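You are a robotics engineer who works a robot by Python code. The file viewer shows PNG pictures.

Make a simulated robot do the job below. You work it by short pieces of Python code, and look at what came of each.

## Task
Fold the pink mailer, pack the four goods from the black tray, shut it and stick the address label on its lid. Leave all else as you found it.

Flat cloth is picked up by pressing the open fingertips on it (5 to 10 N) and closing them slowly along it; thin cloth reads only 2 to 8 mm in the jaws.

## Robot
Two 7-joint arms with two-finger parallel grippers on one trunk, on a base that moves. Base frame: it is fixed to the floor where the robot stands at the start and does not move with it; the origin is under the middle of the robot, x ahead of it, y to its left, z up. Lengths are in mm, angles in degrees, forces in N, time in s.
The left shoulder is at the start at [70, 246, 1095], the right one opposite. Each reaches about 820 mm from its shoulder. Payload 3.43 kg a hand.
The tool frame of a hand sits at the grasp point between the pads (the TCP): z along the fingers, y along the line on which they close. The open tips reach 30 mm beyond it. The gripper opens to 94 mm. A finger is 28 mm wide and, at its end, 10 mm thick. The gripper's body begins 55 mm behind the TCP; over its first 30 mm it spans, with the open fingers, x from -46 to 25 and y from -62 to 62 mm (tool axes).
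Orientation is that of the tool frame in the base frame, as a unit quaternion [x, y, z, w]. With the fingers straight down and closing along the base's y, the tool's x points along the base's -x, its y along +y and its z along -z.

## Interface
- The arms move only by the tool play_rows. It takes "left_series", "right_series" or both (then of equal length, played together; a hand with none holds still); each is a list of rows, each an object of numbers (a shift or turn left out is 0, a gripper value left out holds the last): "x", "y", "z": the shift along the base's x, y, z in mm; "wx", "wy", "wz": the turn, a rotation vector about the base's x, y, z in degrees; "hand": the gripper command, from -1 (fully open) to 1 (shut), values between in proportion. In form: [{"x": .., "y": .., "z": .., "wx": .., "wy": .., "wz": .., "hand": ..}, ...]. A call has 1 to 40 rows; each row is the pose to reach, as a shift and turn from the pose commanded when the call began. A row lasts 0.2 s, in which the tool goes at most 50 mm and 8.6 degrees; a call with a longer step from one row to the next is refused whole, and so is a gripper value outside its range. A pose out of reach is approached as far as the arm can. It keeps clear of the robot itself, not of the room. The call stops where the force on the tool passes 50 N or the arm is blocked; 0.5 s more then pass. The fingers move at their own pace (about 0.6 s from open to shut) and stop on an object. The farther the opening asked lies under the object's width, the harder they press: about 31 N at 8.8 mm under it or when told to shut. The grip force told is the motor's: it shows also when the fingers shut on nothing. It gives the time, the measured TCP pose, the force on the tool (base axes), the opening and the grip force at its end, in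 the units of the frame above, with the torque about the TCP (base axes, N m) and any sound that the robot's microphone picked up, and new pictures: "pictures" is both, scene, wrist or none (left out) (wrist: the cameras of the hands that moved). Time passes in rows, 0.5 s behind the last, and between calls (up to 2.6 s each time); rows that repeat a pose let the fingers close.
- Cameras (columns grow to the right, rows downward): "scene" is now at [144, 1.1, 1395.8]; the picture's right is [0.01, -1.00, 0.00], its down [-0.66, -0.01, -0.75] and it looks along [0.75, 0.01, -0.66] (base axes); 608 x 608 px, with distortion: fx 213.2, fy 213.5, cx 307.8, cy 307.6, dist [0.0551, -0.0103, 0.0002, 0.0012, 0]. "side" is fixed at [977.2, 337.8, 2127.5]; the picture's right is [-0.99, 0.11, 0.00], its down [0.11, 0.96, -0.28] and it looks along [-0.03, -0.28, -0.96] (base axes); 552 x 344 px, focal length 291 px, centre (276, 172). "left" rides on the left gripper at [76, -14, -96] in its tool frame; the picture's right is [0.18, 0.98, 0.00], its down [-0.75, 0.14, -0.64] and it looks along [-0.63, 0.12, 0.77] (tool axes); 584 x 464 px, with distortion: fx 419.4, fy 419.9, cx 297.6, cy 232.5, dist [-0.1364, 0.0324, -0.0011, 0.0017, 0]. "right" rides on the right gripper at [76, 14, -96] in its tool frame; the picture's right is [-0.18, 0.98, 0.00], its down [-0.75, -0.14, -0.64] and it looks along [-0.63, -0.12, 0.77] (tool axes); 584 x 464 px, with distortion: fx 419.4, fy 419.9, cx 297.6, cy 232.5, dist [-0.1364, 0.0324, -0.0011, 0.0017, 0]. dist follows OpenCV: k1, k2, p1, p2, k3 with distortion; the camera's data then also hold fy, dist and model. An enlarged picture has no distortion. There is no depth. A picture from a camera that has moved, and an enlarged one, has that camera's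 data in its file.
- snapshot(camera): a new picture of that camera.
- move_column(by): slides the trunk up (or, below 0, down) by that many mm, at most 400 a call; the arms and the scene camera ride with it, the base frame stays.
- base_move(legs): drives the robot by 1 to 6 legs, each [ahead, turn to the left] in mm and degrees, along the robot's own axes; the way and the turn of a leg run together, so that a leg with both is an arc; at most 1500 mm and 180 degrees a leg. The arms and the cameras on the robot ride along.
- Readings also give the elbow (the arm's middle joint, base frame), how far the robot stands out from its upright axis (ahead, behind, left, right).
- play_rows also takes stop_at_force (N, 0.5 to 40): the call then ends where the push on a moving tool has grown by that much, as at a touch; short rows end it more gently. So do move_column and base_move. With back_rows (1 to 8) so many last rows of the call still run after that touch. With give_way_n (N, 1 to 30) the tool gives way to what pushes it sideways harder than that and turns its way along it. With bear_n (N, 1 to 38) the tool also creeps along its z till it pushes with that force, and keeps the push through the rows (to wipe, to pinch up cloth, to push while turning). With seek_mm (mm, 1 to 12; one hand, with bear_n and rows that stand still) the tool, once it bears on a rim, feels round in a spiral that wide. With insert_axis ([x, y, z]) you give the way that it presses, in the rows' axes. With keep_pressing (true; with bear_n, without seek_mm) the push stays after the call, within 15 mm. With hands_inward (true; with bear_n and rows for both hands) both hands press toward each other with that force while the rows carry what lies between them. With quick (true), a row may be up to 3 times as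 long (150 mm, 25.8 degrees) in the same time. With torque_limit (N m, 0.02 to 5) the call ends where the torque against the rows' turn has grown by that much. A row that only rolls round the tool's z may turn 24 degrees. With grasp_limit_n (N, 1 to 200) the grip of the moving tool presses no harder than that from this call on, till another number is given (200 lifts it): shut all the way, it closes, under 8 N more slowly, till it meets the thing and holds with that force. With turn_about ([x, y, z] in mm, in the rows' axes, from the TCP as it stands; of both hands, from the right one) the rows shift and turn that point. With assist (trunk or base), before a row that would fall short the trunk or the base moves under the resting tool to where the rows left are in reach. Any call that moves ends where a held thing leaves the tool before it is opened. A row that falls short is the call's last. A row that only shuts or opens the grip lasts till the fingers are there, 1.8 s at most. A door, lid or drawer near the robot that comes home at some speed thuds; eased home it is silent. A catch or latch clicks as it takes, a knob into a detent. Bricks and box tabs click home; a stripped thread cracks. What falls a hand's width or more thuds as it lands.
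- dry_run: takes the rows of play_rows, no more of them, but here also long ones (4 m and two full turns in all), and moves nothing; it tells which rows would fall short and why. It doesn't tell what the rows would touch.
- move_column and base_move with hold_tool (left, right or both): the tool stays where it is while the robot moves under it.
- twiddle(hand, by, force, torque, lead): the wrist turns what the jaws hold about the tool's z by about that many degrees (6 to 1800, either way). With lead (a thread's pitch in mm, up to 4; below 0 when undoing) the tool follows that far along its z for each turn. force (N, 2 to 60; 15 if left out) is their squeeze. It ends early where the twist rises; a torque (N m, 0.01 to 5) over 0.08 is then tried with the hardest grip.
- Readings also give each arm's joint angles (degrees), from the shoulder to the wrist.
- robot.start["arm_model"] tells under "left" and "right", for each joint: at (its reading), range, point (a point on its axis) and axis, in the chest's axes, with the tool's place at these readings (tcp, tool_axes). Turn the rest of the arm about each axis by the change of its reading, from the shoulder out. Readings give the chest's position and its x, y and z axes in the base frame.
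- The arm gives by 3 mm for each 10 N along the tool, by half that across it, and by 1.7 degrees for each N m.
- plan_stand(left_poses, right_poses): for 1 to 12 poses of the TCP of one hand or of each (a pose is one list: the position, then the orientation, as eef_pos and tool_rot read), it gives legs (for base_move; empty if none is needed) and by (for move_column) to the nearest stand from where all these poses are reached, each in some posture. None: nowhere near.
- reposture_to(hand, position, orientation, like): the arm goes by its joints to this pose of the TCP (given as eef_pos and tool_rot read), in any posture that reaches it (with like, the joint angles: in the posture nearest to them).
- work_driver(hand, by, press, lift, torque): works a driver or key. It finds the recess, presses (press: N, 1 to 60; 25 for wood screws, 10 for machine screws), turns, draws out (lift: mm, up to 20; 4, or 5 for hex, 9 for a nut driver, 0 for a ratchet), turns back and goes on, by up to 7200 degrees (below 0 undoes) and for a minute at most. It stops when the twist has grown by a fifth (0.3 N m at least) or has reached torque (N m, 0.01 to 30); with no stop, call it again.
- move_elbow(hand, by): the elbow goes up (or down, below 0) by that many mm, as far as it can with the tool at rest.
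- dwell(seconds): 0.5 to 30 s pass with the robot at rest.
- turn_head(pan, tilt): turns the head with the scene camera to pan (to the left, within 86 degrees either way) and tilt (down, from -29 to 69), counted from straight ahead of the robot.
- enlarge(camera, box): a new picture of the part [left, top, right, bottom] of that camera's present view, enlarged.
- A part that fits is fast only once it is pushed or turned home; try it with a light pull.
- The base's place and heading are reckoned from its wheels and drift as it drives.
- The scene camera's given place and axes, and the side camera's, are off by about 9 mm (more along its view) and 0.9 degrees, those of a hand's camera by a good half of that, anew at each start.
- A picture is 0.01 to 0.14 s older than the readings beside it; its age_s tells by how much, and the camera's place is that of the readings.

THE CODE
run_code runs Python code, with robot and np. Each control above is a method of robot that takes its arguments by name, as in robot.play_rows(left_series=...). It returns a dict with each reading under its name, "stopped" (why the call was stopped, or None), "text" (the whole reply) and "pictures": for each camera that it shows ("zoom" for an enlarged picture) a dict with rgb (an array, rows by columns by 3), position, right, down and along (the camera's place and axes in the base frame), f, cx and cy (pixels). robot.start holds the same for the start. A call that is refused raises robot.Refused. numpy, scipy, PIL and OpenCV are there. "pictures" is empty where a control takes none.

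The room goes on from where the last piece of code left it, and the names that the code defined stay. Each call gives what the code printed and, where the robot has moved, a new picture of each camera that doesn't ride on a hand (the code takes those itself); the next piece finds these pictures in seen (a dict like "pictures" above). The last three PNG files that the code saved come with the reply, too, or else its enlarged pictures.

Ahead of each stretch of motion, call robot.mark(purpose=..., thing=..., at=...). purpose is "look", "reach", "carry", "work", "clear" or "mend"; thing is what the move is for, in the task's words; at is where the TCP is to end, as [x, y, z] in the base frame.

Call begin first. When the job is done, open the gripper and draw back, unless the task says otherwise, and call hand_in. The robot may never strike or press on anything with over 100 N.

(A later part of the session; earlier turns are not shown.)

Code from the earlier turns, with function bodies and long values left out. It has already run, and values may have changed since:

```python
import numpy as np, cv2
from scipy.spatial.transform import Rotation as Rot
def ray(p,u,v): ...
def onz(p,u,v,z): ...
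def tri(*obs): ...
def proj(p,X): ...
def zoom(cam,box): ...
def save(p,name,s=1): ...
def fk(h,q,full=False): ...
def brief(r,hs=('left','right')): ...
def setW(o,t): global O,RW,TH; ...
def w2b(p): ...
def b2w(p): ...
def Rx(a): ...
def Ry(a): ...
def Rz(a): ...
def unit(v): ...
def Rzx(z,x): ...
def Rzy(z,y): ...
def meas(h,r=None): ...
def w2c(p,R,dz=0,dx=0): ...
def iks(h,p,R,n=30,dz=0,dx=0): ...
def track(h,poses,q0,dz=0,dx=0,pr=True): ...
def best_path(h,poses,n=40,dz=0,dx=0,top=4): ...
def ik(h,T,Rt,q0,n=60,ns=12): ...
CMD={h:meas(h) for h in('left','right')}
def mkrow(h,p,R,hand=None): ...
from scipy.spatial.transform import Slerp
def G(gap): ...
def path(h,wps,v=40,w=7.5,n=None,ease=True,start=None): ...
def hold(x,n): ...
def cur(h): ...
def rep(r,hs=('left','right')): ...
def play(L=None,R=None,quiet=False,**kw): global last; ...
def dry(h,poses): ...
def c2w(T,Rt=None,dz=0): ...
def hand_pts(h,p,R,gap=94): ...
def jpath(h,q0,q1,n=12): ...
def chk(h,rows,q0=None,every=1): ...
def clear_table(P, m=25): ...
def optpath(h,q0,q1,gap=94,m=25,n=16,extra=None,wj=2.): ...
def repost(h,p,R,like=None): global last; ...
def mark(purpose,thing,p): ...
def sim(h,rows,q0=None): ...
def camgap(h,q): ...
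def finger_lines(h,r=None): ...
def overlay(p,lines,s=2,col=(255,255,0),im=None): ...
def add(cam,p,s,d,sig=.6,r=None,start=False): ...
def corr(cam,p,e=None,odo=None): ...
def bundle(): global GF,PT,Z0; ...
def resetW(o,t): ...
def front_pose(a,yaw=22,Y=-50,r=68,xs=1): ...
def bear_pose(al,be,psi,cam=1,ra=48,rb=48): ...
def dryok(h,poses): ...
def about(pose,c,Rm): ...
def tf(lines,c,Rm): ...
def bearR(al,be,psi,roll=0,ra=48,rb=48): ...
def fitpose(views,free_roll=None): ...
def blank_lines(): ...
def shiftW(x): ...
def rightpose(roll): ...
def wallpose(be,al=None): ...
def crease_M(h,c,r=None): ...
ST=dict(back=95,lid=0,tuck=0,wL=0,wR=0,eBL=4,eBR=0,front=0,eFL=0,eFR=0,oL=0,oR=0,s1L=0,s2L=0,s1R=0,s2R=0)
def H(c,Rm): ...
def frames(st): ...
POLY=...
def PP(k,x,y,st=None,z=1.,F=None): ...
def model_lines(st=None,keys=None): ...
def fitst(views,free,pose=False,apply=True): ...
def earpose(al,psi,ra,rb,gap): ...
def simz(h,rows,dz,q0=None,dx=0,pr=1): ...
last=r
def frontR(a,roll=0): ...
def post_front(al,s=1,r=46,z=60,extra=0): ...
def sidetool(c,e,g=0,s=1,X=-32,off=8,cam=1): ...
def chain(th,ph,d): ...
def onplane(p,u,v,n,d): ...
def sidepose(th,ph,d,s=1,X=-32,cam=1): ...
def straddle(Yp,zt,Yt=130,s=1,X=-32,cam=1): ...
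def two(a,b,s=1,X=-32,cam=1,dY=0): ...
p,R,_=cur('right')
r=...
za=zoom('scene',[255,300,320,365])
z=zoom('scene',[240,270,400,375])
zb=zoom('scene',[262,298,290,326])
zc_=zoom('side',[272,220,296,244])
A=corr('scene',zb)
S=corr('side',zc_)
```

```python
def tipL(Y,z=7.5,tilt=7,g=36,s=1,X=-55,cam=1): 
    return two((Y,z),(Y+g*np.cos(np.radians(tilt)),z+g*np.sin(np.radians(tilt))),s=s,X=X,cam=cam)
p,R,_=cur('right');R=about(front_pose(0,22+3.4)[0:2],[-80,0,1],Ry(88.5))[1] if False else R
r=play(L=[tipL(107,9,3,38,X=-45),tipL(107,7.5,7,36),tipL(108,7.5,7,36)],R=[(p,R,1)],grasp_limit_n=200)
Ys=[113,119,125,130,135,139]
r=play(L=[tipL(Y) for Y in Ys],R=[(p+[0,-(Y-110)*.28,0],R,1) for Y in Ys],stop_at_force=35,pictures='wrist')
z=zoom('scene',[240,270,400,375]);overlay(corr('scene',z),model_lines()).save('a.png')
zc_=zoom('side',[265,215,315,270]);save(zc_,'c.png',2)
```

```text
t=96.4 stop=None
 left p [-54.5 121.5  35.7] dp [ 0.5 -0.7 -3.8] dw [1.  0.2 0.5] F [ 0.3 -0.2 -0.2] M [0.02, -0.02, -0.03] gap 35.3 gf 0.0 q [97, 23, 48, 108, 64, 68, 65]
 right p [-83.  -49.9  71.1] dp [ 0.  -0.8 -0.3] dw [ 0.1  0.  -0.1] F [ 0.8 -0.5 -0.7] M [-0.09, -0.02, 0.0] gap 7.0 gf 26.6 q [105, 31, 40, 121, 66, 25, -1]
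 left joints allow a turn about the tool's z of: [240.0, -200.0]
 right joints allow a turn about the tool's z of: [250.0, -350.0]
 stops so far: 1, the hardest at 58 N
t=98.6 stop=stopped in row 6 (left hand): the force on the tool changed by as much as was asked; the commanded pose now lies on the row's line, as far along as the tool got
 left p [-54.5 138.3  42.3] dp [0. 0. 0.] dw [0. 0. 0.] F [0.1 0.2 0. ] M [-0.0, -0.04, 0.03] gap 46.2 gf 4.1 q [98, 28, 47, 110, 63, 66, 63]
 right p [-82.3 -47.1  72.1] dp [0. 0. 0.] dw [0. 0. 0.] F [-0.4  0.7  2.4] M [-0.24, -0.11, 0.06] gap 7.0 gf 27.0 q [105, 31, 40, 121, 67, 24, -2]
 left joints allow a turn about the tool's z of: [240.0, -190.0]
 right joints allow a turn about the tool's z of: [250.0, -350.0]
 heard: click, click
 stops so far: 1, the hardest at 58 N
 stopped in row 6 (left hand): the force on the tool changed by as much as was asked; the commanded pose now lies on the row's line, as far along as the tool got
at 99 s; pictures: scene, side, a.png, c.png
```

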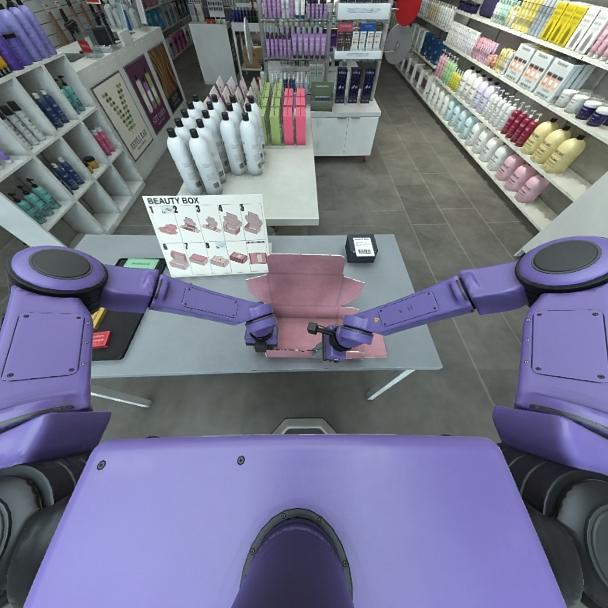

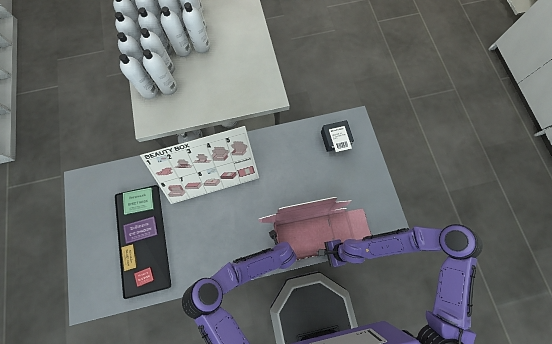

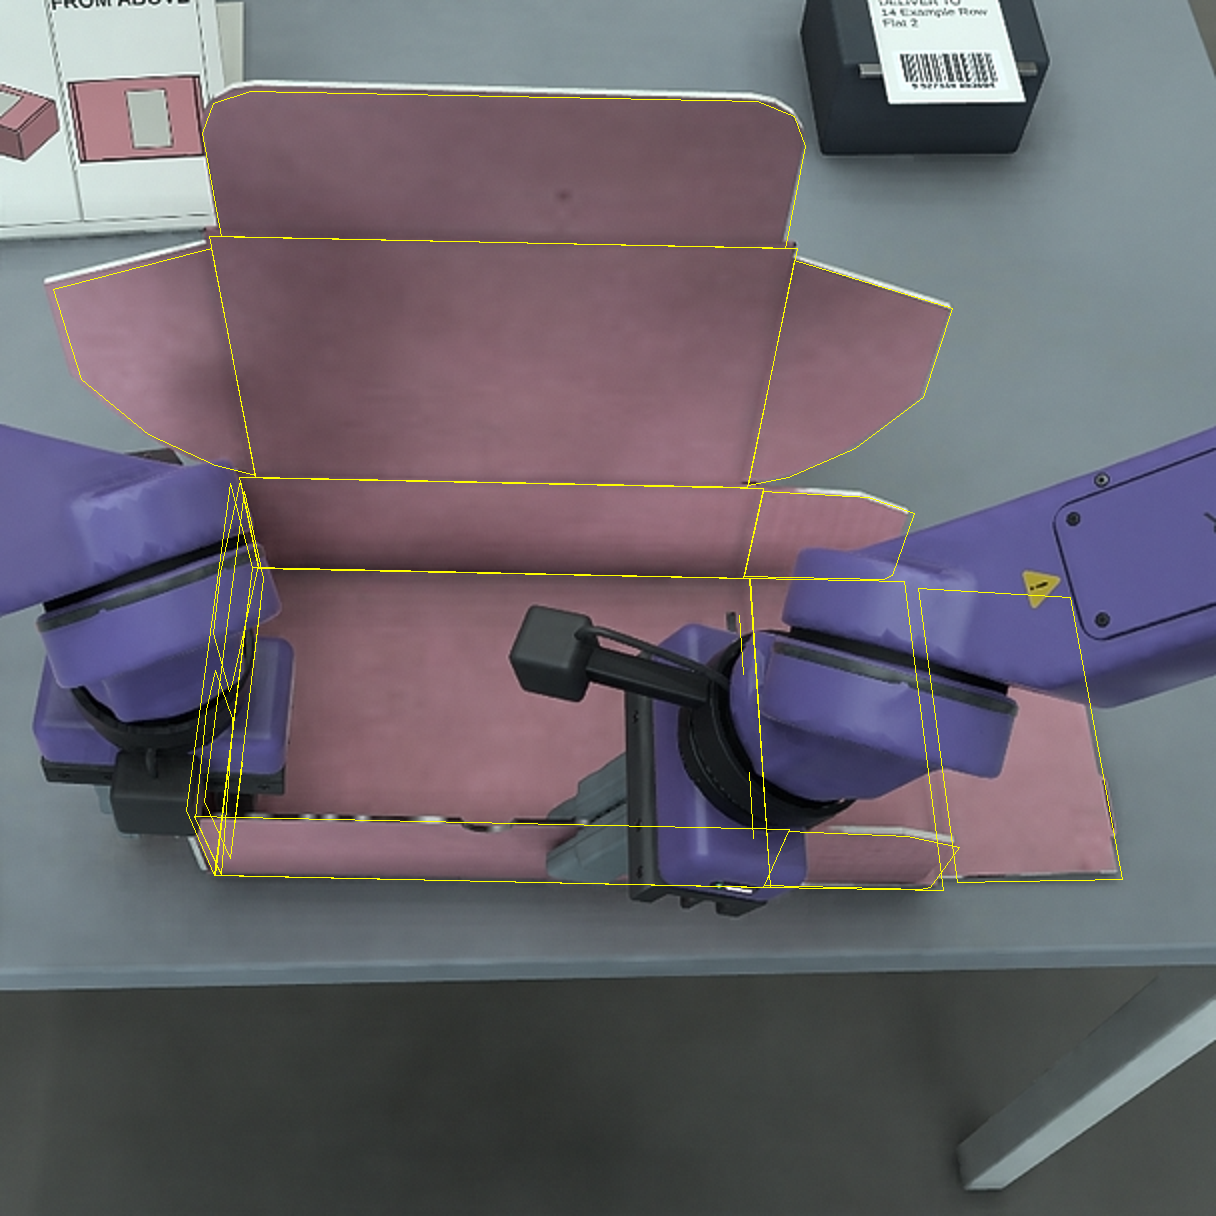

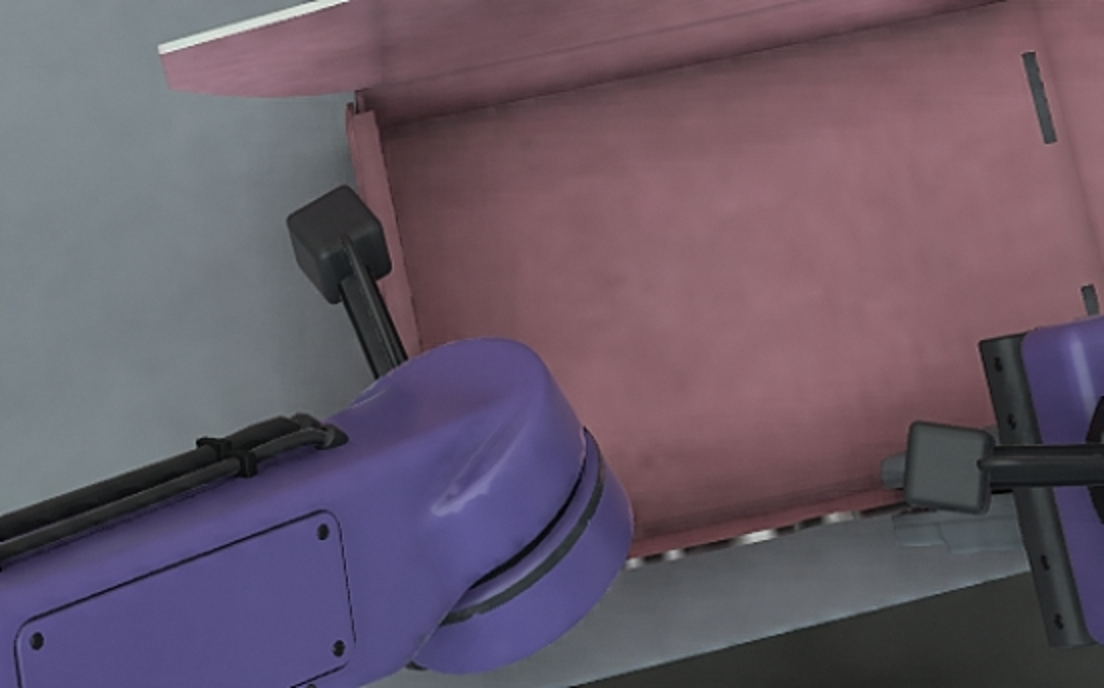

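```python
p,R,_=cur('right')
aL=two((107,11),(143,11),X=-34);bL=two((113,11),(137,11),X=-32)
mark('work','pink mailer: left side wall',bL[0])
r=play(L=[tipL(113,11,4,42,X=-48),aL,bL,(bL[0],bL[1],1)],R=[(p,R,G(24))])
ST.update(front=86)
z=zoom('scene',[240,270,400,375]);overlay(corr('scene',z),model_lines()).save('a.png')
zc_=zoom('side',[255,190,385,285]);overlay(corr('side',zc_),model_lines()).save('c.png')
```

```text
t=101.2 stop=None
 left p [-33.1 127.9  39.8] dp [-1.1  2.9 -1.2] dw [ 0.2 -0.  -0.2] F [0.4 0.2 1.4] M [-0.07, 0.05, 0.01] gap 13.2 gf 30.8 q [96, 30, 50, 106, 67, 62, 59]
 right p [-81.1 -45.6  73. ] dp [1.2 1.5 0.9] dw [-0.1 -0.1 -0. ] F [ 0.   0.2 -0.4] M [0.01, 0.01, 0.01] gap 24.0 gf 0.0 q [105, 30, 40, 121, 66, 25, -2]
 left joints allow a turn about the tool's z of: [230.0, -180.0]
 right joints allow a turn about the tool's z of: [250.0, -350.0]
 stops so far: 1, the hardest at 58 N
at 101 s; pictures: scene, side, a.png, c.png
```

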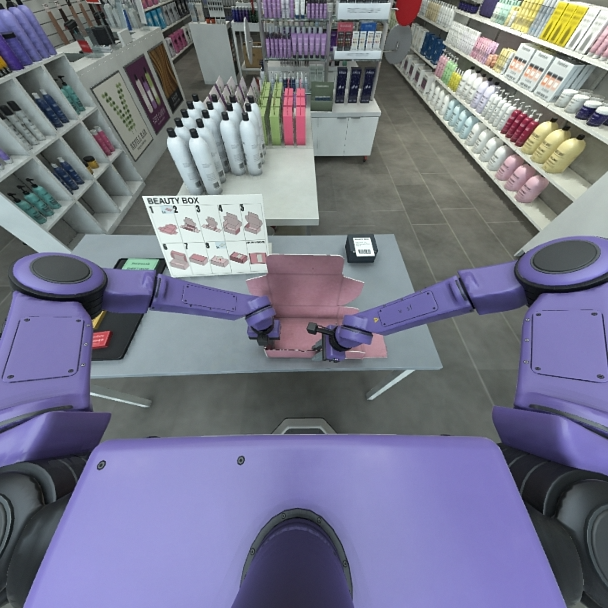

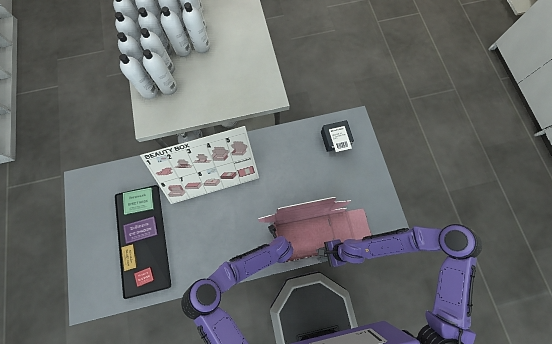

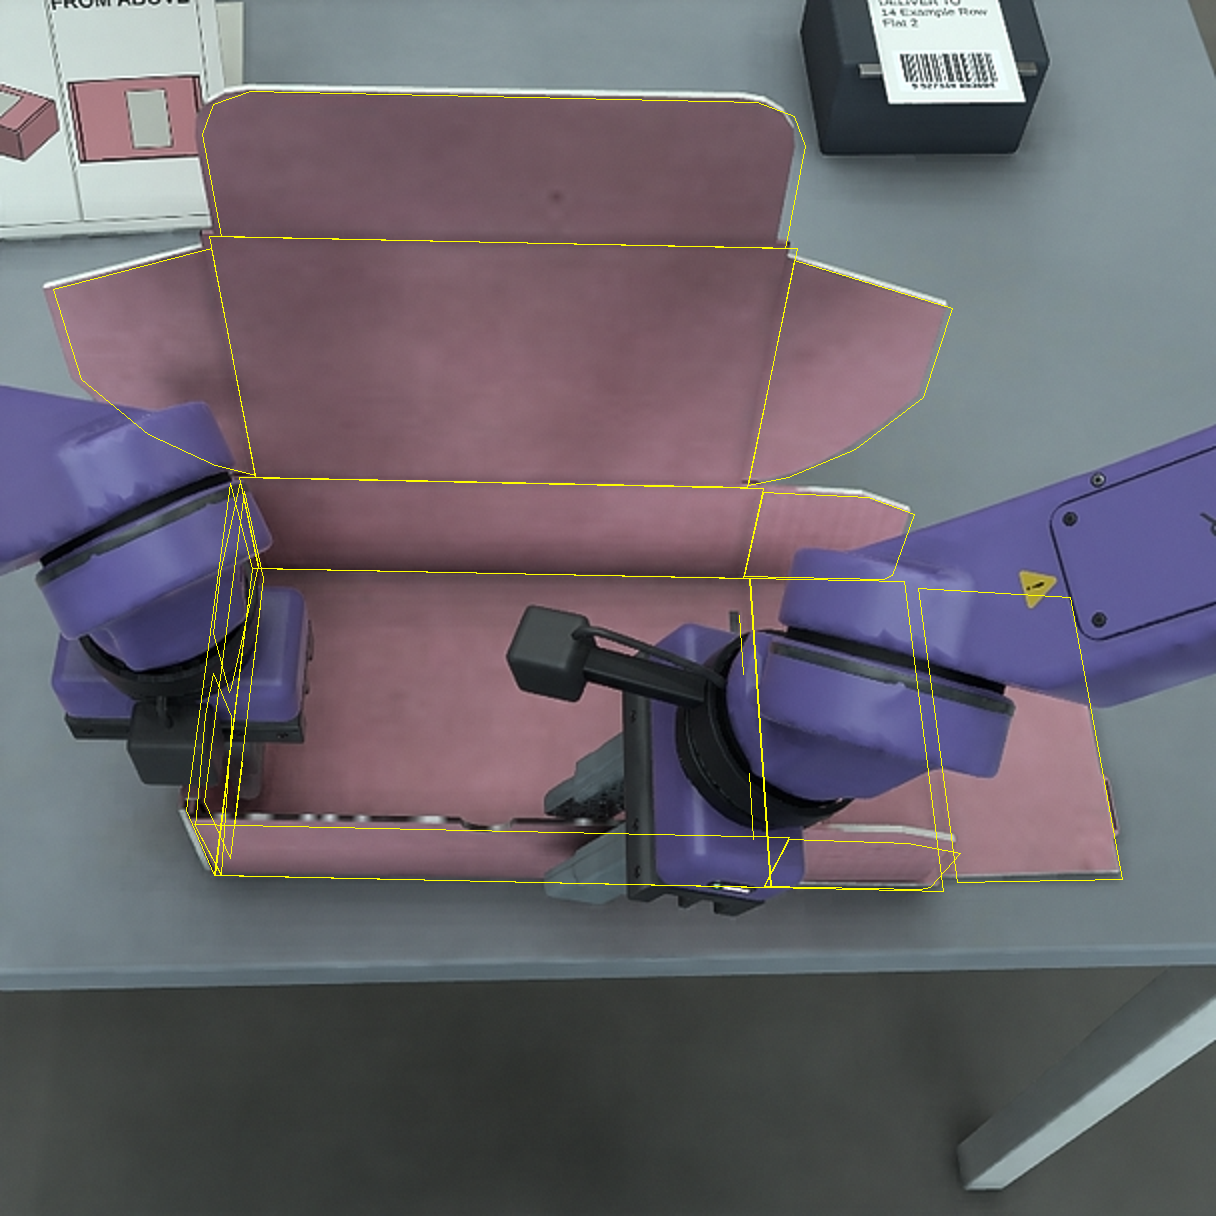

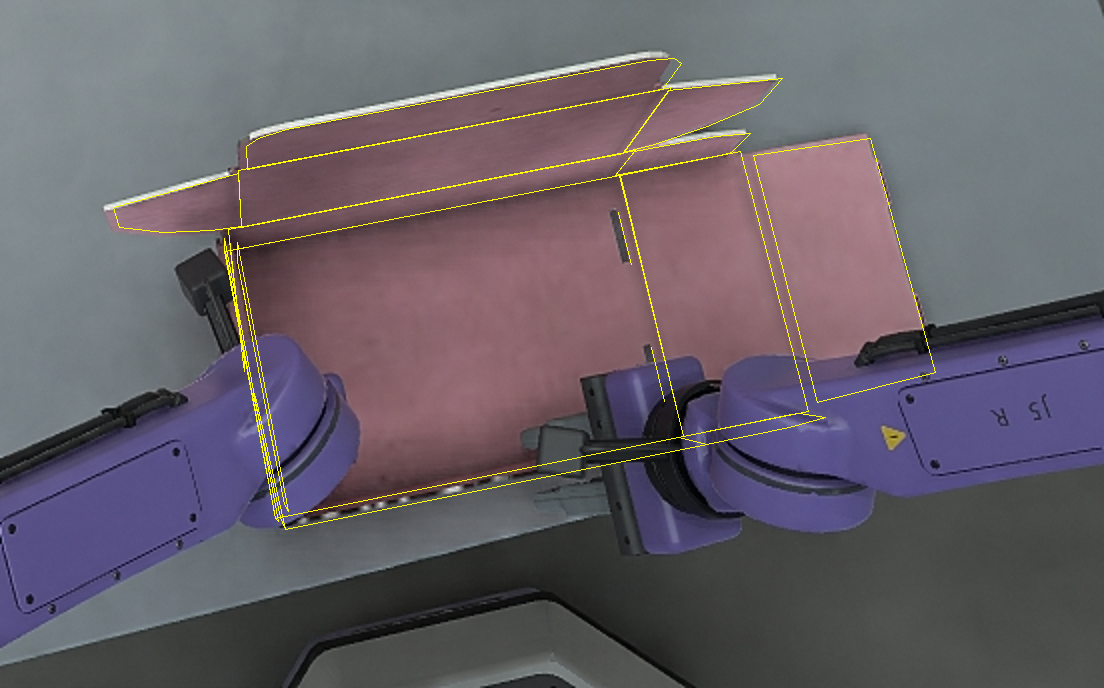

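```python
def sync(*hs):
    for h in hs or('left','right'): CMD[h]=meas(h)
sync()
x=fitst([('scene',z,2,[(('iR',-72.8,-285),(1120,873)),(('oR',-80,-203),(939,885)),(('wR',279,-182),(946,303)),(('wL',279,182),(44,286)),(('base',57.8,-118.6),(734,612)),(('oL',-80,126.5),(208,868)),(('lid',310.5,114.5),(201,231)),(('eFR',-138.5,-196),(954,838)),(('front',-156,10),(461,822)),(('eBR',138.5,-196),(908,510))])],['back','lid','front'],pose=True)
def poke(al,which,s=-1,zt=42,e=35):
    # which=+1 front ear, -1 back ear ; shut fingers pointing inwards from side s
    A=np.radians(al);r=np.interp(al,[0,89.9,90,137],[50,60,32,42]);sg=1 if al<90 else -1
    xc=r*np.sin(A)-1.4*np.cos(A);yc=122+r*np.cos(A)+1.4*np.sin(A)
    X0=-80.5 if which>0 else 82.5
    return sidetool((yc,zt),e,0,s,X=X0+which*(xc-13*sg))
def shift(x,d): return (x[0]+np.array(d,float),)+tuple(x[1:])
RS=poke(0,1)[1];p,R,_=cur('right');mid=Slerp([0,1],Rot.from_matrix([R,RS]))
app=path('right',[(p+[0,-32,48],mid(.06).as_matrix(),G(24)),([-100,-150,118],mid(.55).as_matrix(),G(8)),shift(poke(0,1),[-9,0,8])[:2]+(1,)])
fr=[shift(poke(0,1),[-3,0,0])]+[poke(a,1) for a in(14,30,46,62,78,94,110,124,133,137,137)]
go=path('right',[shift(poke(95,1),[0,0,3]),shift(poke(90,1),[25,-55,8]),shift(poke(0,-1),[-25,-40,6]),shift(poke(0,-1),[10,-34,3]),shift(poke(0,-1),[7,0,0])],start=fr[-1],v=30)
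bk=[shift(poke(0,-1),[2,0,0])]+[poke(a,-1) for a in(14,30,46,62,78,94,110,124,133,137,137)]
preS=sidetool((310,21),35,0,-1)
out=path('right',[shift(poke(95,-1),[0,0,3]),sidetool((220,52),35,0,-1,X=5),sidetool((312,42),35,0,-1),preS],start=bk[-1],v=32)
allr=app+fr+go+bk+out;print([len(a) for a in(app,fr,go,bk,out)]);dry('right',allr);qs,cl=sim('right',allr);print(np.round(qs[::6]),cl)
def dense_pts(h,p,R,gap):
    g=gap/2;L=[(x,s*(g+t),zz) for x in(-14,0,14) for s in(-1,1) for zz in range(-50,31,8) for t in(-2 if zz<8 else 0,10 if zz>8 else 16)]
    L+=[(x,y,zz) for x in(-25,0,25) for y in np.linspace(-1,1,7)*max(55,g+16) for zz in(-55,-75,-100)]+[(-46,y,zz) for y in(-18,18) for zz in(-55,-78,-100)]
    cy=-14 if h=='left' else 14;L+=[(80+x,cy+y,-101+zz) for x in(-20,0,20) for y in(-18,18) for zz in(-20,0,18)]
    L+=[(44*np.cos(a),44*np.sin(a),zz) for a in np.arange(8)*np.pi/4 for zz in(-125,-160,-190,-215)]
    return p+np.array(L,float)@R.T
def gapto(h,x,keys,st=None):
    F=frames(st or ST);P=dense_pts(h,x[0],x[1],47*(1-x[2]));best=(1e9,None)
    for k in keys:
        Q_=(np.linalg.inv(F[k])@np.c_[P,np.ones(len(P))].T).T;poly=np.array(POLY[k],np.float32)
        d=np.array([max(0,-cv2.pointPolygonTest(poly,(float(q[0]),float(q[1])),True)) for q in Q_]);m=np.hypot(d,Q_[:,2]-1).min()-1.4
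        if m<best[0]: best=(round(m),k)
    return best
print([gapto('right',x,['front','eFR']) for x in app])
print([gapto('right',x,['wR','lid','back','front']) for x in fr[::3]+go+bk+out[:3]]);print([gapto('right',x,['eBR']) for x in go])
```

```text
{'back': 87.6, 'lid': -2.5, 'front': 87.9} [2.1 2.4 0.2] res [-1.8 -0.5 -0.7 -0.4 -1.1 -0.2  1.6  0.3 -0.2 -0.6  0.7  1.4  0.8  0.6 -0.3  1.9  0.7 -1.4  0.1  0. ]
[15, 12, 10, 12, 10]
right 59 rows: every row is in reach
[[109.  34.  40. 123.  74.  25.  -8.]
 [104.  64.  44. 126. 104.  37. -27.]
 [ 83.  77.  54. 117. 130.  39. -28.]
 [ 64.  70.  75. 104. 134.  43. -26.]
 [ 56.  61.  85. 103. 123.  39. -11.]
 [ 53.  66.  93.  94. 125.  55. -25.]
 [ 57.  46.  96.  63. 120.  70. -31.]
 [ 52.  55.  97.  85. 119.  56. -20.]
 [ 53.  50.  96.  86. 117.  52. -13.]
 [ 49.  70.  98.  88. 124.  66. -35.]] 5.681686766447097
[(9, 'front'), (14, 'front'), (10, 'front'), (8, 'front'), (5, 'front'), (8, 'front'), (12, 'front'), (16, 'eFR'), (17, 'eFR'), (12, 'eFR'), (5, 'eFR'), (4, 'eFR'), (4, 'eFR'), (6, 'eFR'), (6, 'eFR')]
[(47, 'front'), (38, 'front'), (31, 'front'), (29, 'front'), (29, 'front'), (36, 'front'), (59, 'front'), (81, 'wR'), (73, 'wR'), (70, 'wR'), (72, 'wR'), (67, 'wR'), (48, 'wR'), (35, 'wR'), (35, 'wR'), (35, 'wR'), (32, 'wR'), (26, 'wR'), (23, 'wR'), (23, 'wR'), (25, 'wR'), (25, 'wR'), (24, 'wR'), (21, 'wR'), (20, 'wR'), (20, 'wR'), (22, 'wR'), (28, 'wR'), (43, 'wR')]
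[(34, 'eBR'), (56, 'eBR'), (78, 'eBR'), (72, 'eBR'), (50, 'eBR'), (23, 'eBR'), (14, 'eBR'), (12, 'eBR'), (9, 'eBR'), (6, 'eBR')]
at 101 s; pictures: scene, side
```

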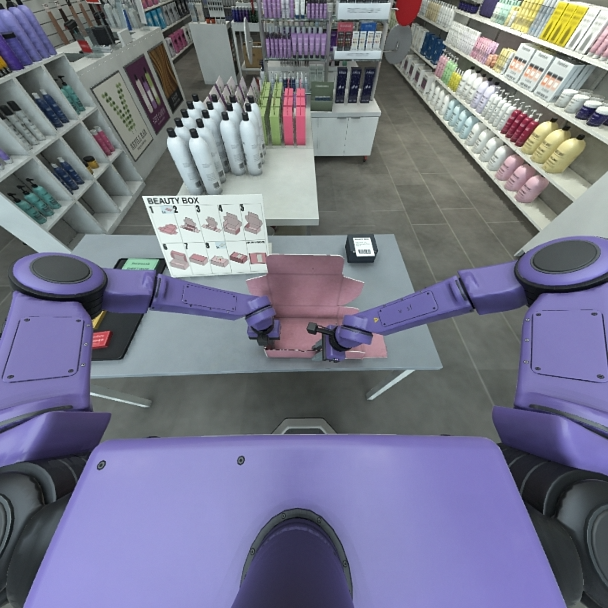

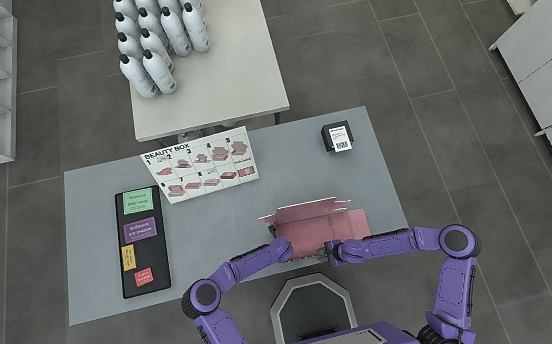

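```python
p,R,_=cur('right')
app=path('right',[(p+[0,-34,54],mid(.06).as_matrix(),G(24)),([-110,-150,122],mid(.55).as_matrix(),G(6)),shift(poke(0,1),[-14,0,8])[:2]+(1,)])
fr[0]=shift(poke(0,1),[-4,0,0])
print([gapto('right',x,['front','eFR'])[0] for x in app])
mark('work','pink mailer: right front ear',fr[-1][0])
r=play(R=app+fr+go)
assert not r['stopped']
L_hold=cur('left')
def leftroll(a): return about(L_hold[:2],[0,127,0],Rx(-a))+(1,)
Rs=bk+out;Ls=[L_hold]*(len(Rs)-3)+[leftroll(a) for a in(1.5,4,5.5)]
mark('work','pink mailer: right back ear',bk[-1][0])
r=play(L=Ls+[Ls[-1]],R=Rs+[Rs[-1]],pictures='wrist');ST.update(eFR=89,eBR=89)
z=zoom('scene',[240,270,410,380]);overlay(corr('scene',z),tf(model_lines(),[0,127,0],Rx(-5.5))).save('a.png')
overlay(corr('right',r['pictures']['right']),tf(model_lines(keys=['eFR','eBR','oR','iR']),[0,127,0],Rx(-5.5)),s=2).save('b.png')
```

```text
[10, 18, 16, 14, 11, 16, 21, 23, 24, 20, 13, 11, 10, 12, 11]
t=109.2 stop=None
 left p [-34.8 125.6  39.8] dp [-0.1  0.   0. ] dw [-0. -0.  0.] F [0.7 0.1 0. ] M [-0.03, -0.03, 0.01] gap 13.2 gf 30.9 q [96, 30, 50, 106, 67, 62, 59]
 right p [ 104.2 -203.1   51.5] dp [ 0.3 -2.8 -0.6] dw [0.2 0.8 0.1] F [ 0.5  0.5 -0.3] M [-0.01, 0.01, -0.01] gap 0.0 gf 24.0 q [73, 44, 68, 62, 145, 66, -40]
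 right joints allow a turn about the tool's z of: [220.0, -140.0]
 stops so far: 1, the hardest at 58 N
t=114.4 stop=None
 left p [-36.  125.2  39.1] dp [-1.3 -4.2 -0.7] dw [ 0.1 -0.   0.1] F [-0.8 -0.   0.3] M [0.14, -0.02, -0.01] gap 13.2 gf 31.5 q [94, 34, 51, 108, 68, 57, 57]
 right p [ -36.6 -342.7   27.6] dp [-4.6 -4.4 -3.5] dw [0.2 0.8 0.1] F [-0.7  0.7  0.4] M [-0.01, 0.0, -0.02] gap 0.0 gf 23.9 q [68, 72, 66, 80, 141, 70, -55]
 left joints allow a turn about the tool's z of: [230.0, -180.0]
 right joints allow a turn about the tool's z of: [240.0, -120.0]
 stops so far: 1, the hardest at 58 N
at 114 s; pictures: scene, side, a.png, b.png
```

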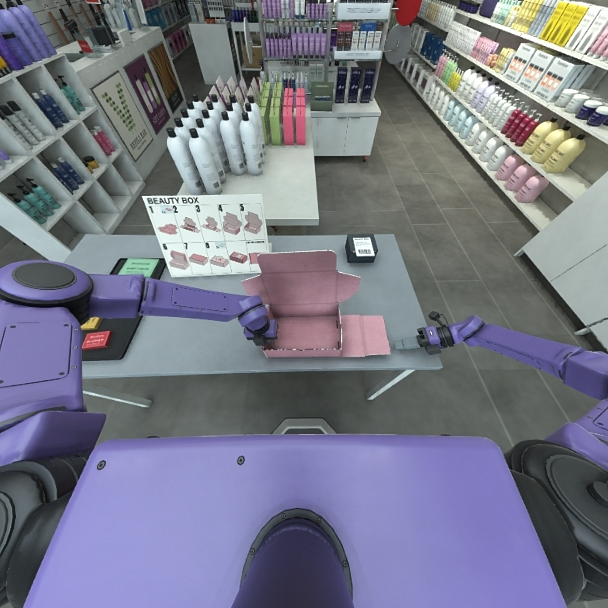

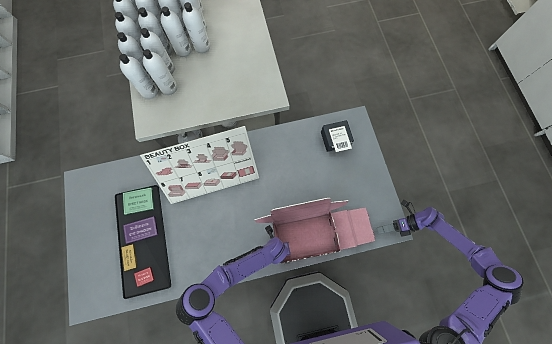

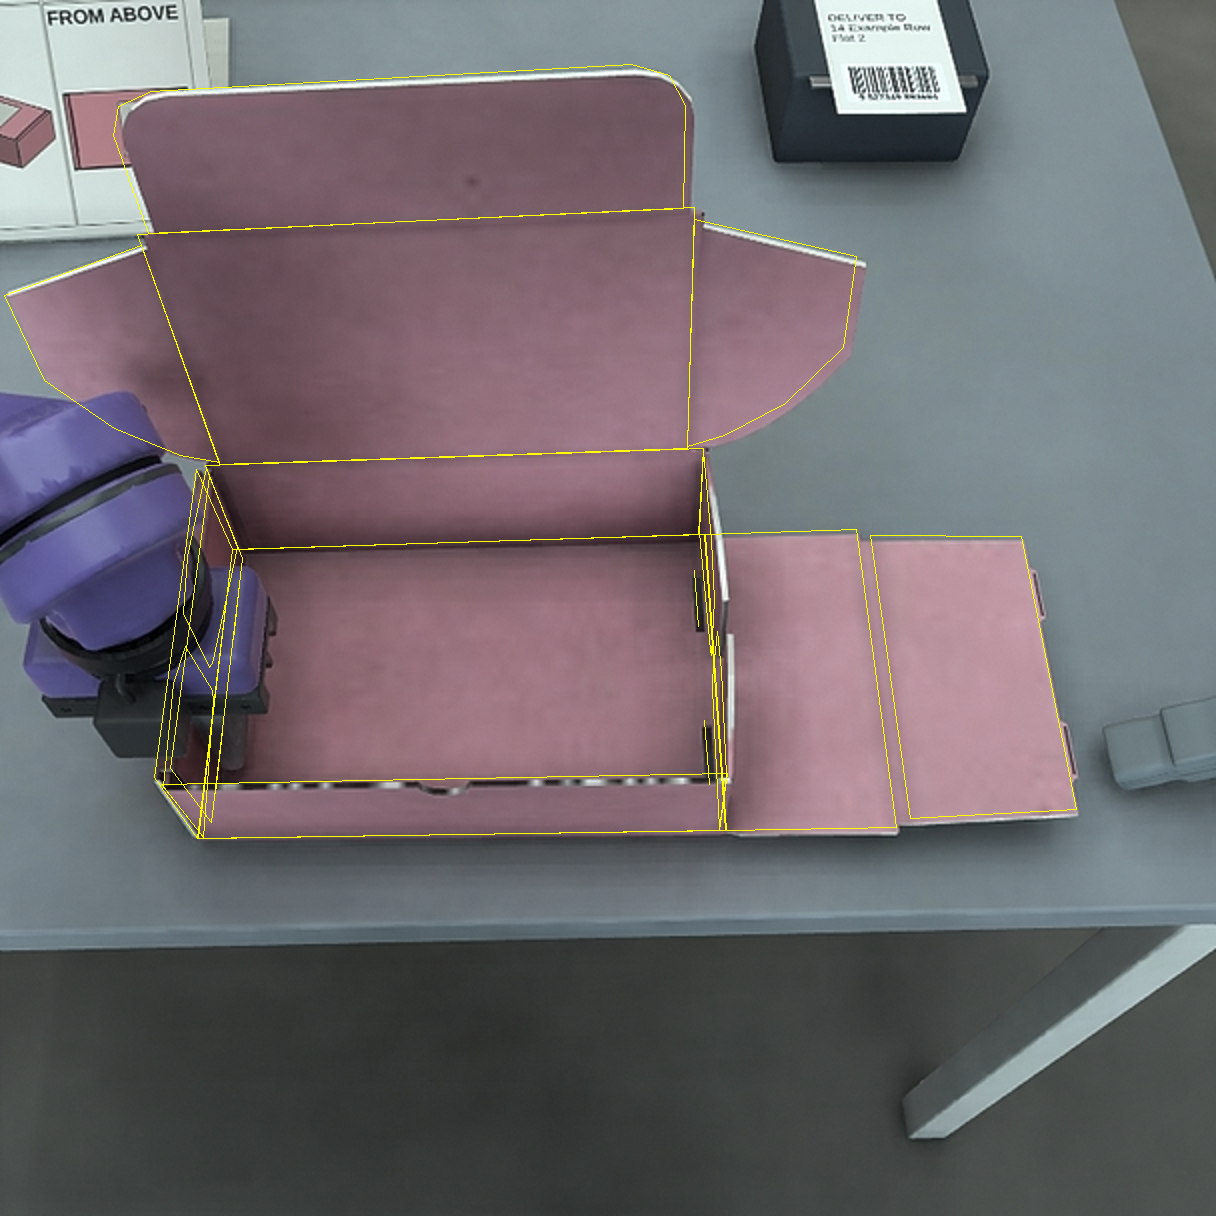

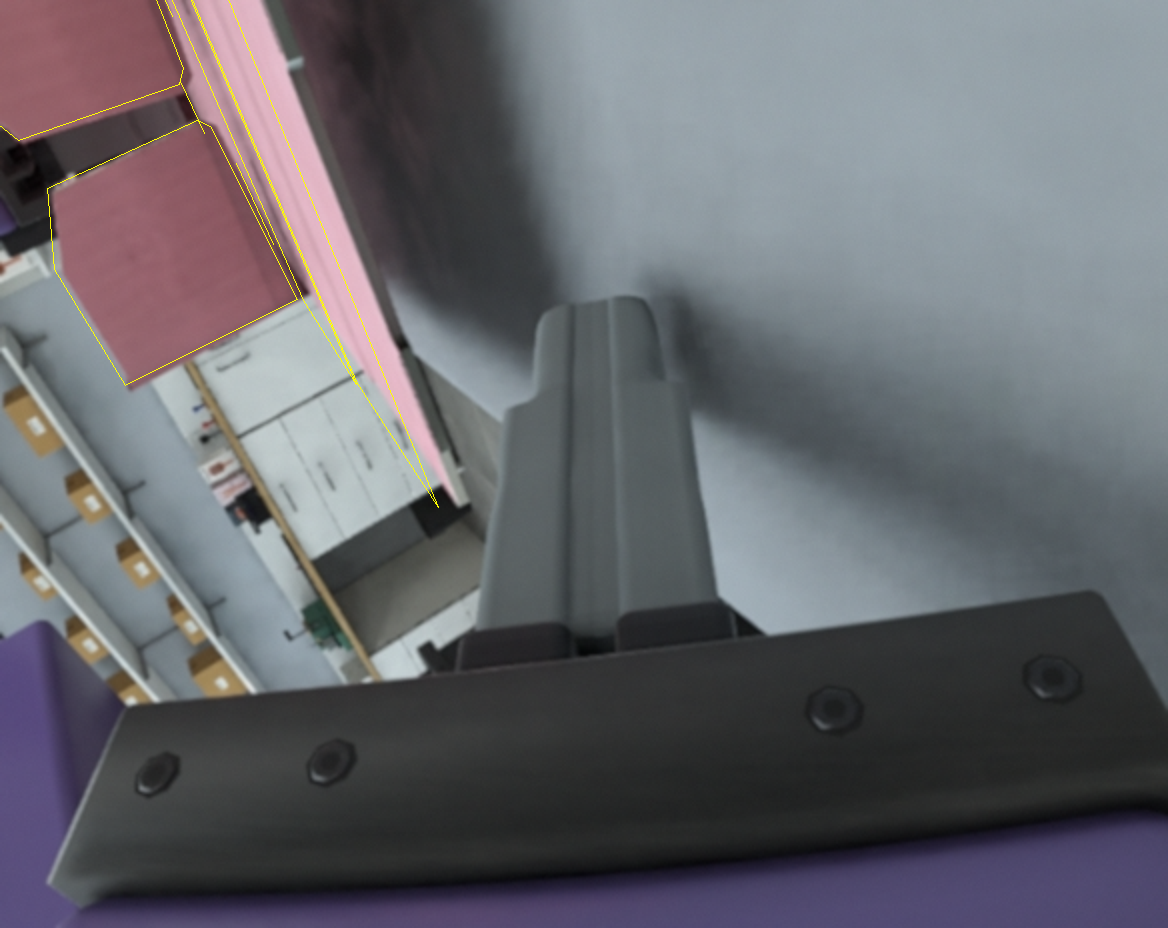

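```python
print(last['chest position'],last['robot x, y, heading'],last['chest axes'])
r=robot.dwell(seconds=.5);last=r;rep(r);print(last['chest position'],last['robot x, y, heading'],last['chest axes'])
```

```text
[788.1, 716.6, 1229.9] [792.3, 717.8, -83.1] [[0.1225, -0.9925, -0.0001], [0.9925, 0.1225, 0.0001], [-0.0001, -0.0001, 1.0]]
t=114.9 stop=None
 left p [-36.  125.2  39.1] dp [-1.3 -4.2 -0.7] dw [ 0.1 -0.   0.1] F [0.  0.  0.5] M [0.14, 0.0, 0.03] gap 13.2 gf 31.2 q [94, 34, 51, 108, 68, 57, 57]
 right p [ -36.4 -342.6   27.5] dp [-4.4 -4.3 -3.6] dw [0.2 0.8 0.1] F [ 0.1  0.6 -0.3] M [-0.01, -0.03, 0.01] gap 0.0 gf 24.6 q [68, 72, 66, 80, 141, 70, -55]
 stops so far: 1, the hardest at 58 N
[788.1, 716.6, 1229.9] [792.3, 717.8, -83.1] [[0.1225, -0.9925, -0.0001], [0.9925, 0.1225, 0.0001], [-0.0001, -0.0001, 1.0]]
at 115 s; pictures: scene, side
```

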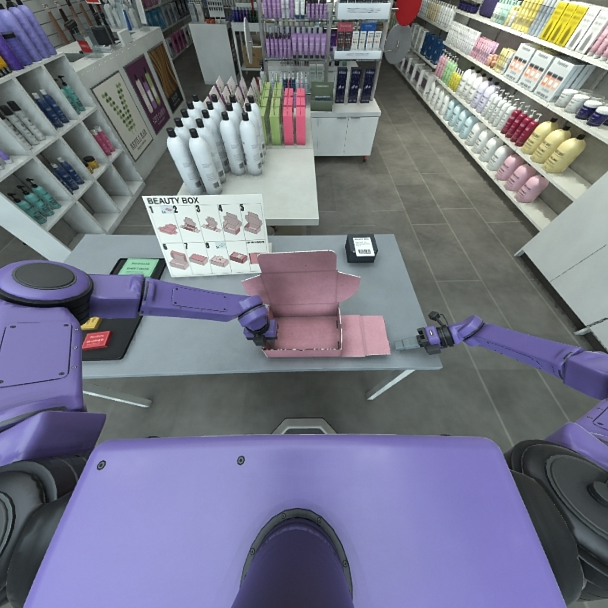

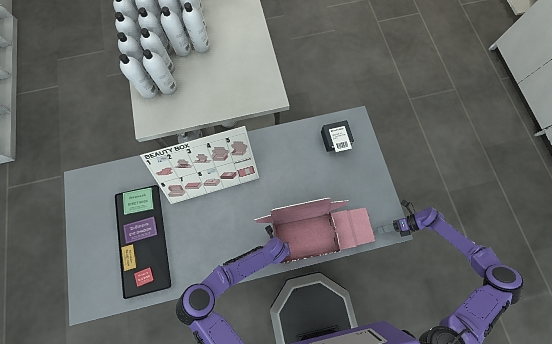

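```python
def trim(h,k=.6):
    p,R=meas(h);CMD[h]=(CMD[h][0]+k*(p-CMD[h][0]),R)
trim('right',.7);trim('left',.5)
s=-1
scoop=[sidetool((300,21),35,0,s),sidetool((284,22),35,0,s),sidetool((271,25),35,0,s),sidetool((268,33),35,0,s)]
def sidepose2(th,ph,d):
    inner=th+ph;e=np.interp(inner,[0,48,100,131],[35,35,52,57]);g=np.interp(inner,[95,131],[0,66])
    return sidetool(chain(th,ph,d),e,g,s,off=np.interp(inner,[90,131],[8,7]))
sweep=[sidepose2(th,min(42,.87*th),np.interp(th,[10,46],[61,58])) for th in [14,19,25,32,39,46,53,60,67,74,80,85,89]]
roll=[two(a,b,s) for a,b in[((82,106),(143,70)),((74,93),(135,66)),((70,82),(130,65)),((70,68),(128.5,57)),((73,54),(129,47)),((80,42),(129.5,39)),((85,35),(130,34))]]
R1=scoop+path('right',sweep+roll[:2],start=scoop[-1],v=20,w=7,ease=False)
L1=[leftroll(5.5)]*4+[leftroll(a) for a in(4.5,3,1.5,0)]
print(len(R1),dryok('right',R1+roll[2:]));qs,cl=sim('right',R1+roll[2:]);print(np.round(qs[::4]),cl)
st=dict(ST);st.update(oR=90);print([gapto('right',x,['wR','lid','oR','front'],st) for x in R1[-8:]+roll[2:]])
```

```text
17 (True, 'every row is in reach')
[[ 66.  72.  70.  83. 139.  67. -52.]
 [ 62.  75.  80.  93. 133.  62. -40.]
 [ 69.  79.  82. 108. 117.  57. -14.]
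 [ 79.  71.  79. 118.  92.  56.  20.]
 [ 83.  55.  72. 116.  72.  58.  43.]
 [ 87.  38.  65. 110.  58.  73.  55.]] 5.681686766447093
[(80, 'oR'), (70, 'oR'), (62, 'oR'), (45, 'wR'), (30, 'wR'), (23, 'oR'), (16, 'oR'), (8, 'oR'), (3, 'oR'), (2, 'oR'), (2, 'oR'), (2, 'oR'), (2, 'oR')]
at 115 s; pictures: scene, side
```

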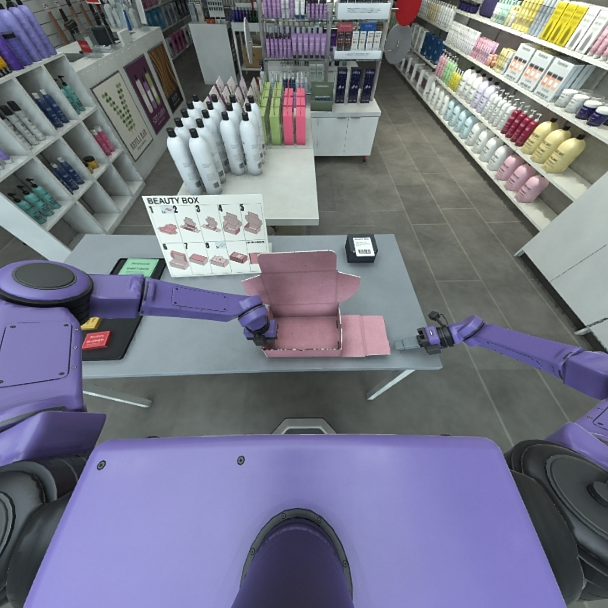

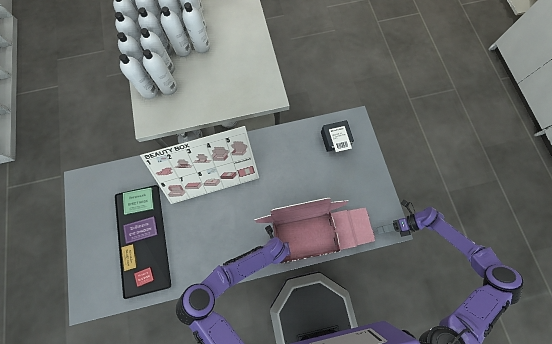

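```python
R1=scoop+path('right',sweep+roll[:2],start=scoop[-1],v=14,w=6,ease=False)
mark('work','pink mailer: right side wall',R1[-1][0])
r=play(L=L1,R=R1,pictures='wrist');ST.update(oR=90,s1R=42,s2R=35)
z=zoom('scene',[255,280,375,380]);overlay(corr('scene',z),model_lines()).save('a.png')
overlay(corr('right',r['pictures']['right']),model_lines(keys=['front','oR','iR']),s=1.5).save('b.png')
```

```text
t=120.0 stop=None
 left p [-34.4 125.3  41.4] dp [ 0.3 -0.2  1.6] dw [ 0.1 -0.1 -0. ] F [-0.3 -1.  -0.9] M [0.07, 0.03, -0.01] gap 13.2 gf 31.1 q [97, 30, 50, 107, 67, 62, 58]
 right p [ -30.1 -116.6  109.3] dp [1.9 0.  2.4] dw [ 0.2  0.1 -0.1] F [-0.6  0.3  2.1] M [0.1, 0.04, -0.01] gap 67.3 gf 0.5 q [97, 52, 58, 117, 82, 50, 45]
 left joints allow a turn about the tool's z of: [230.0, -180.0]
 right joints allow a turn about the tool's z of: [130.0, -210.0]
 stops so far: 1, the hardest at 58 N
at 120 s; pictures: scene, side, a.png, b.png
```

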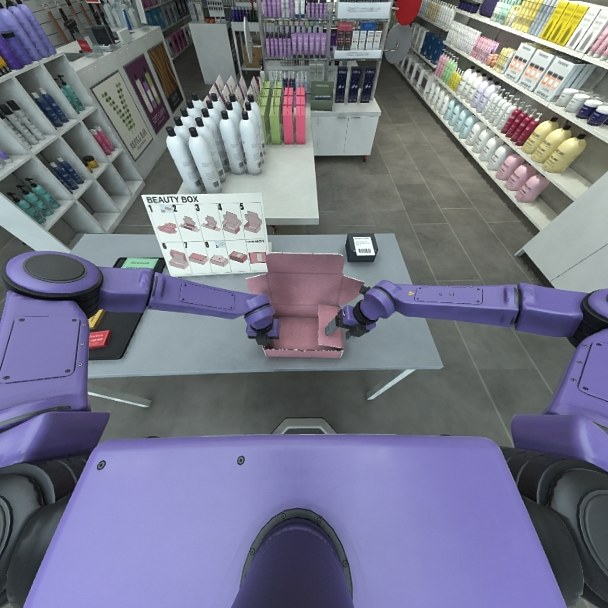

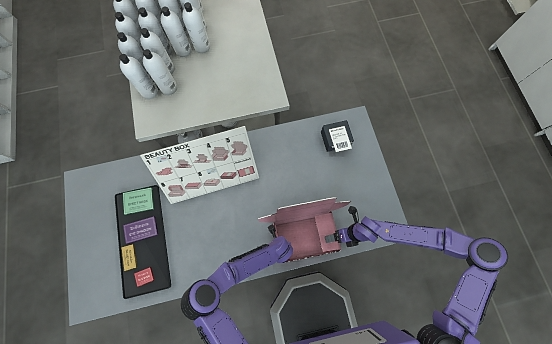

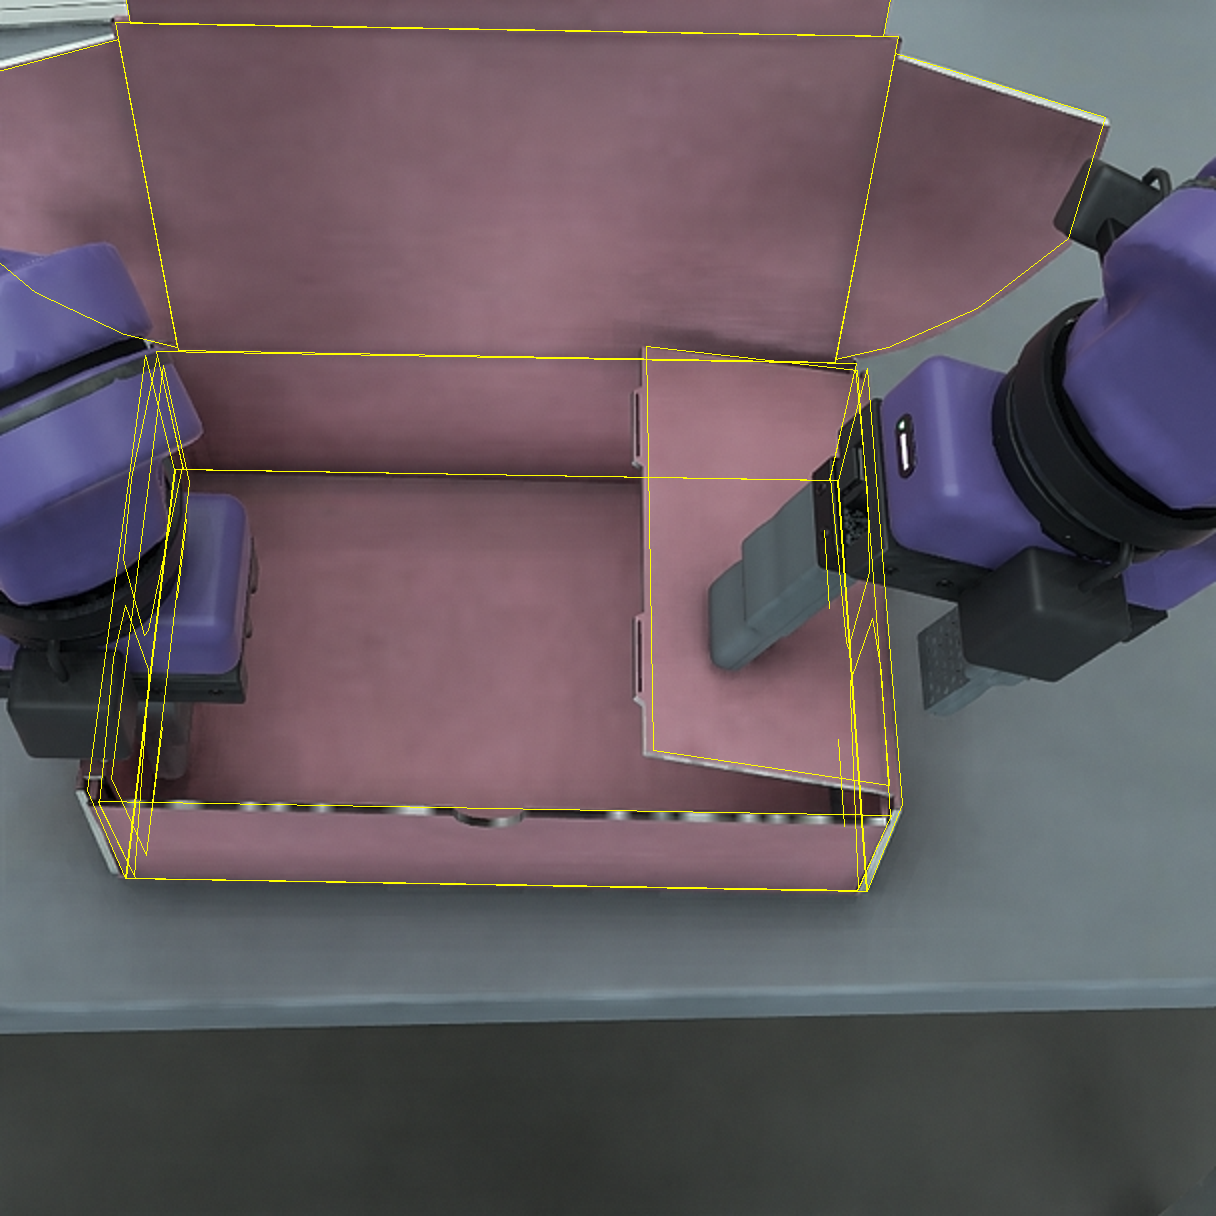

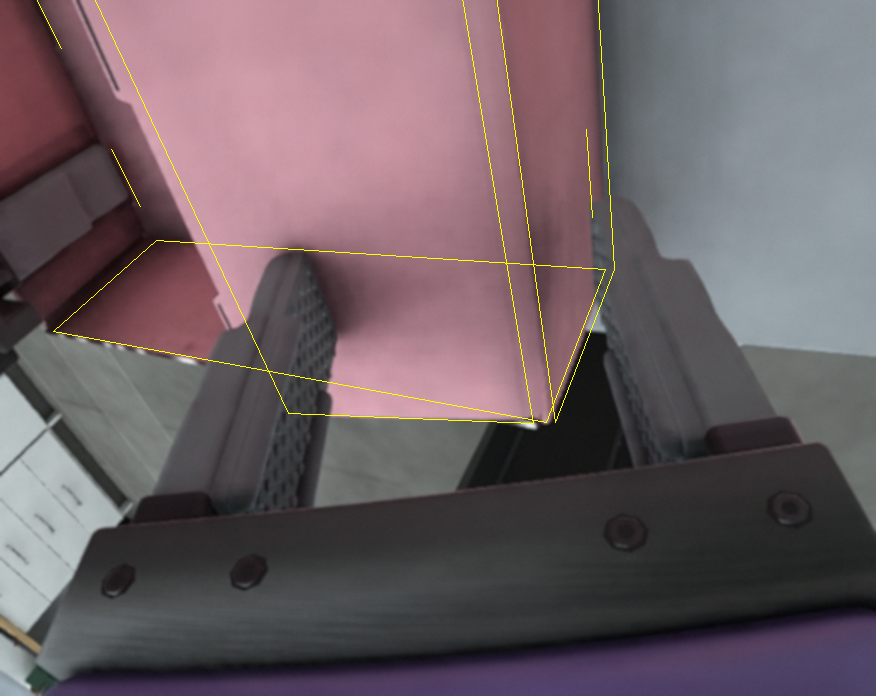

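```python
seq=[((70,82),(130.5,65)),((70,68),(129,57)),((73,54),(129.5,47)),((80,42),(130,39)),((86,32),(130.5,31)),((92,21),(131.5,22)),((96,12),(133,15)),((100,9),(136,13.5))]
R2=[two(a,b,s,X=-33,dY=-1.5) for a,b in seq]
mark('work','pink mailer: right side wall',R2[-1][0])
r=play(R=R2,stop_at_force=16,pictures='wrist');ST.update(s1R=85,s2R=81)
z=zoom('scene',[255,280,375,380]);overlay(corr('scene',z),model_lines()).save('a.png')
zc_=zoom('side',[300,200,350,255]);save(zc_,'c.png',2)
```

```text
t=123.9 stop=stopped in row 8 (right hand): the force on the tool changed by as much as was asked; the commanded pose now lies on the row's line, as far along as the tool got
 left p [-33.7 125.8  40.3] dp [0.9 0.2 0.5] dw [-0.2  0.  -0.1] F [-0.9 -0.2  0.3] M [-0.05, 0.04, -0.04] gap 13.2 gf 31.3 q [96, 31, 50, 107, 67, 62, 58]
 right p [ -32.6 -108.7   48.3] dp [0. 0. 0.] dw [0. 0. 0.] F [ 0.9 -1.6  2.5] M [0.2, -0.02, -0.07] gap 37.2 gf 2.5 q [98, 25, 49, 106, 67, 67, 63]
 right joints allow a turn about the tool's z of: [190.0, -230.0]
 stops so far: 1, the hardest at 58 N
 stopped in row 8 (right hand): the force on the tool changed by as much as was asked; the commanded pose now lies on the row's line, as far along as the tool got
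at 124 s; pictures: scene, side, a.png, c.png
```

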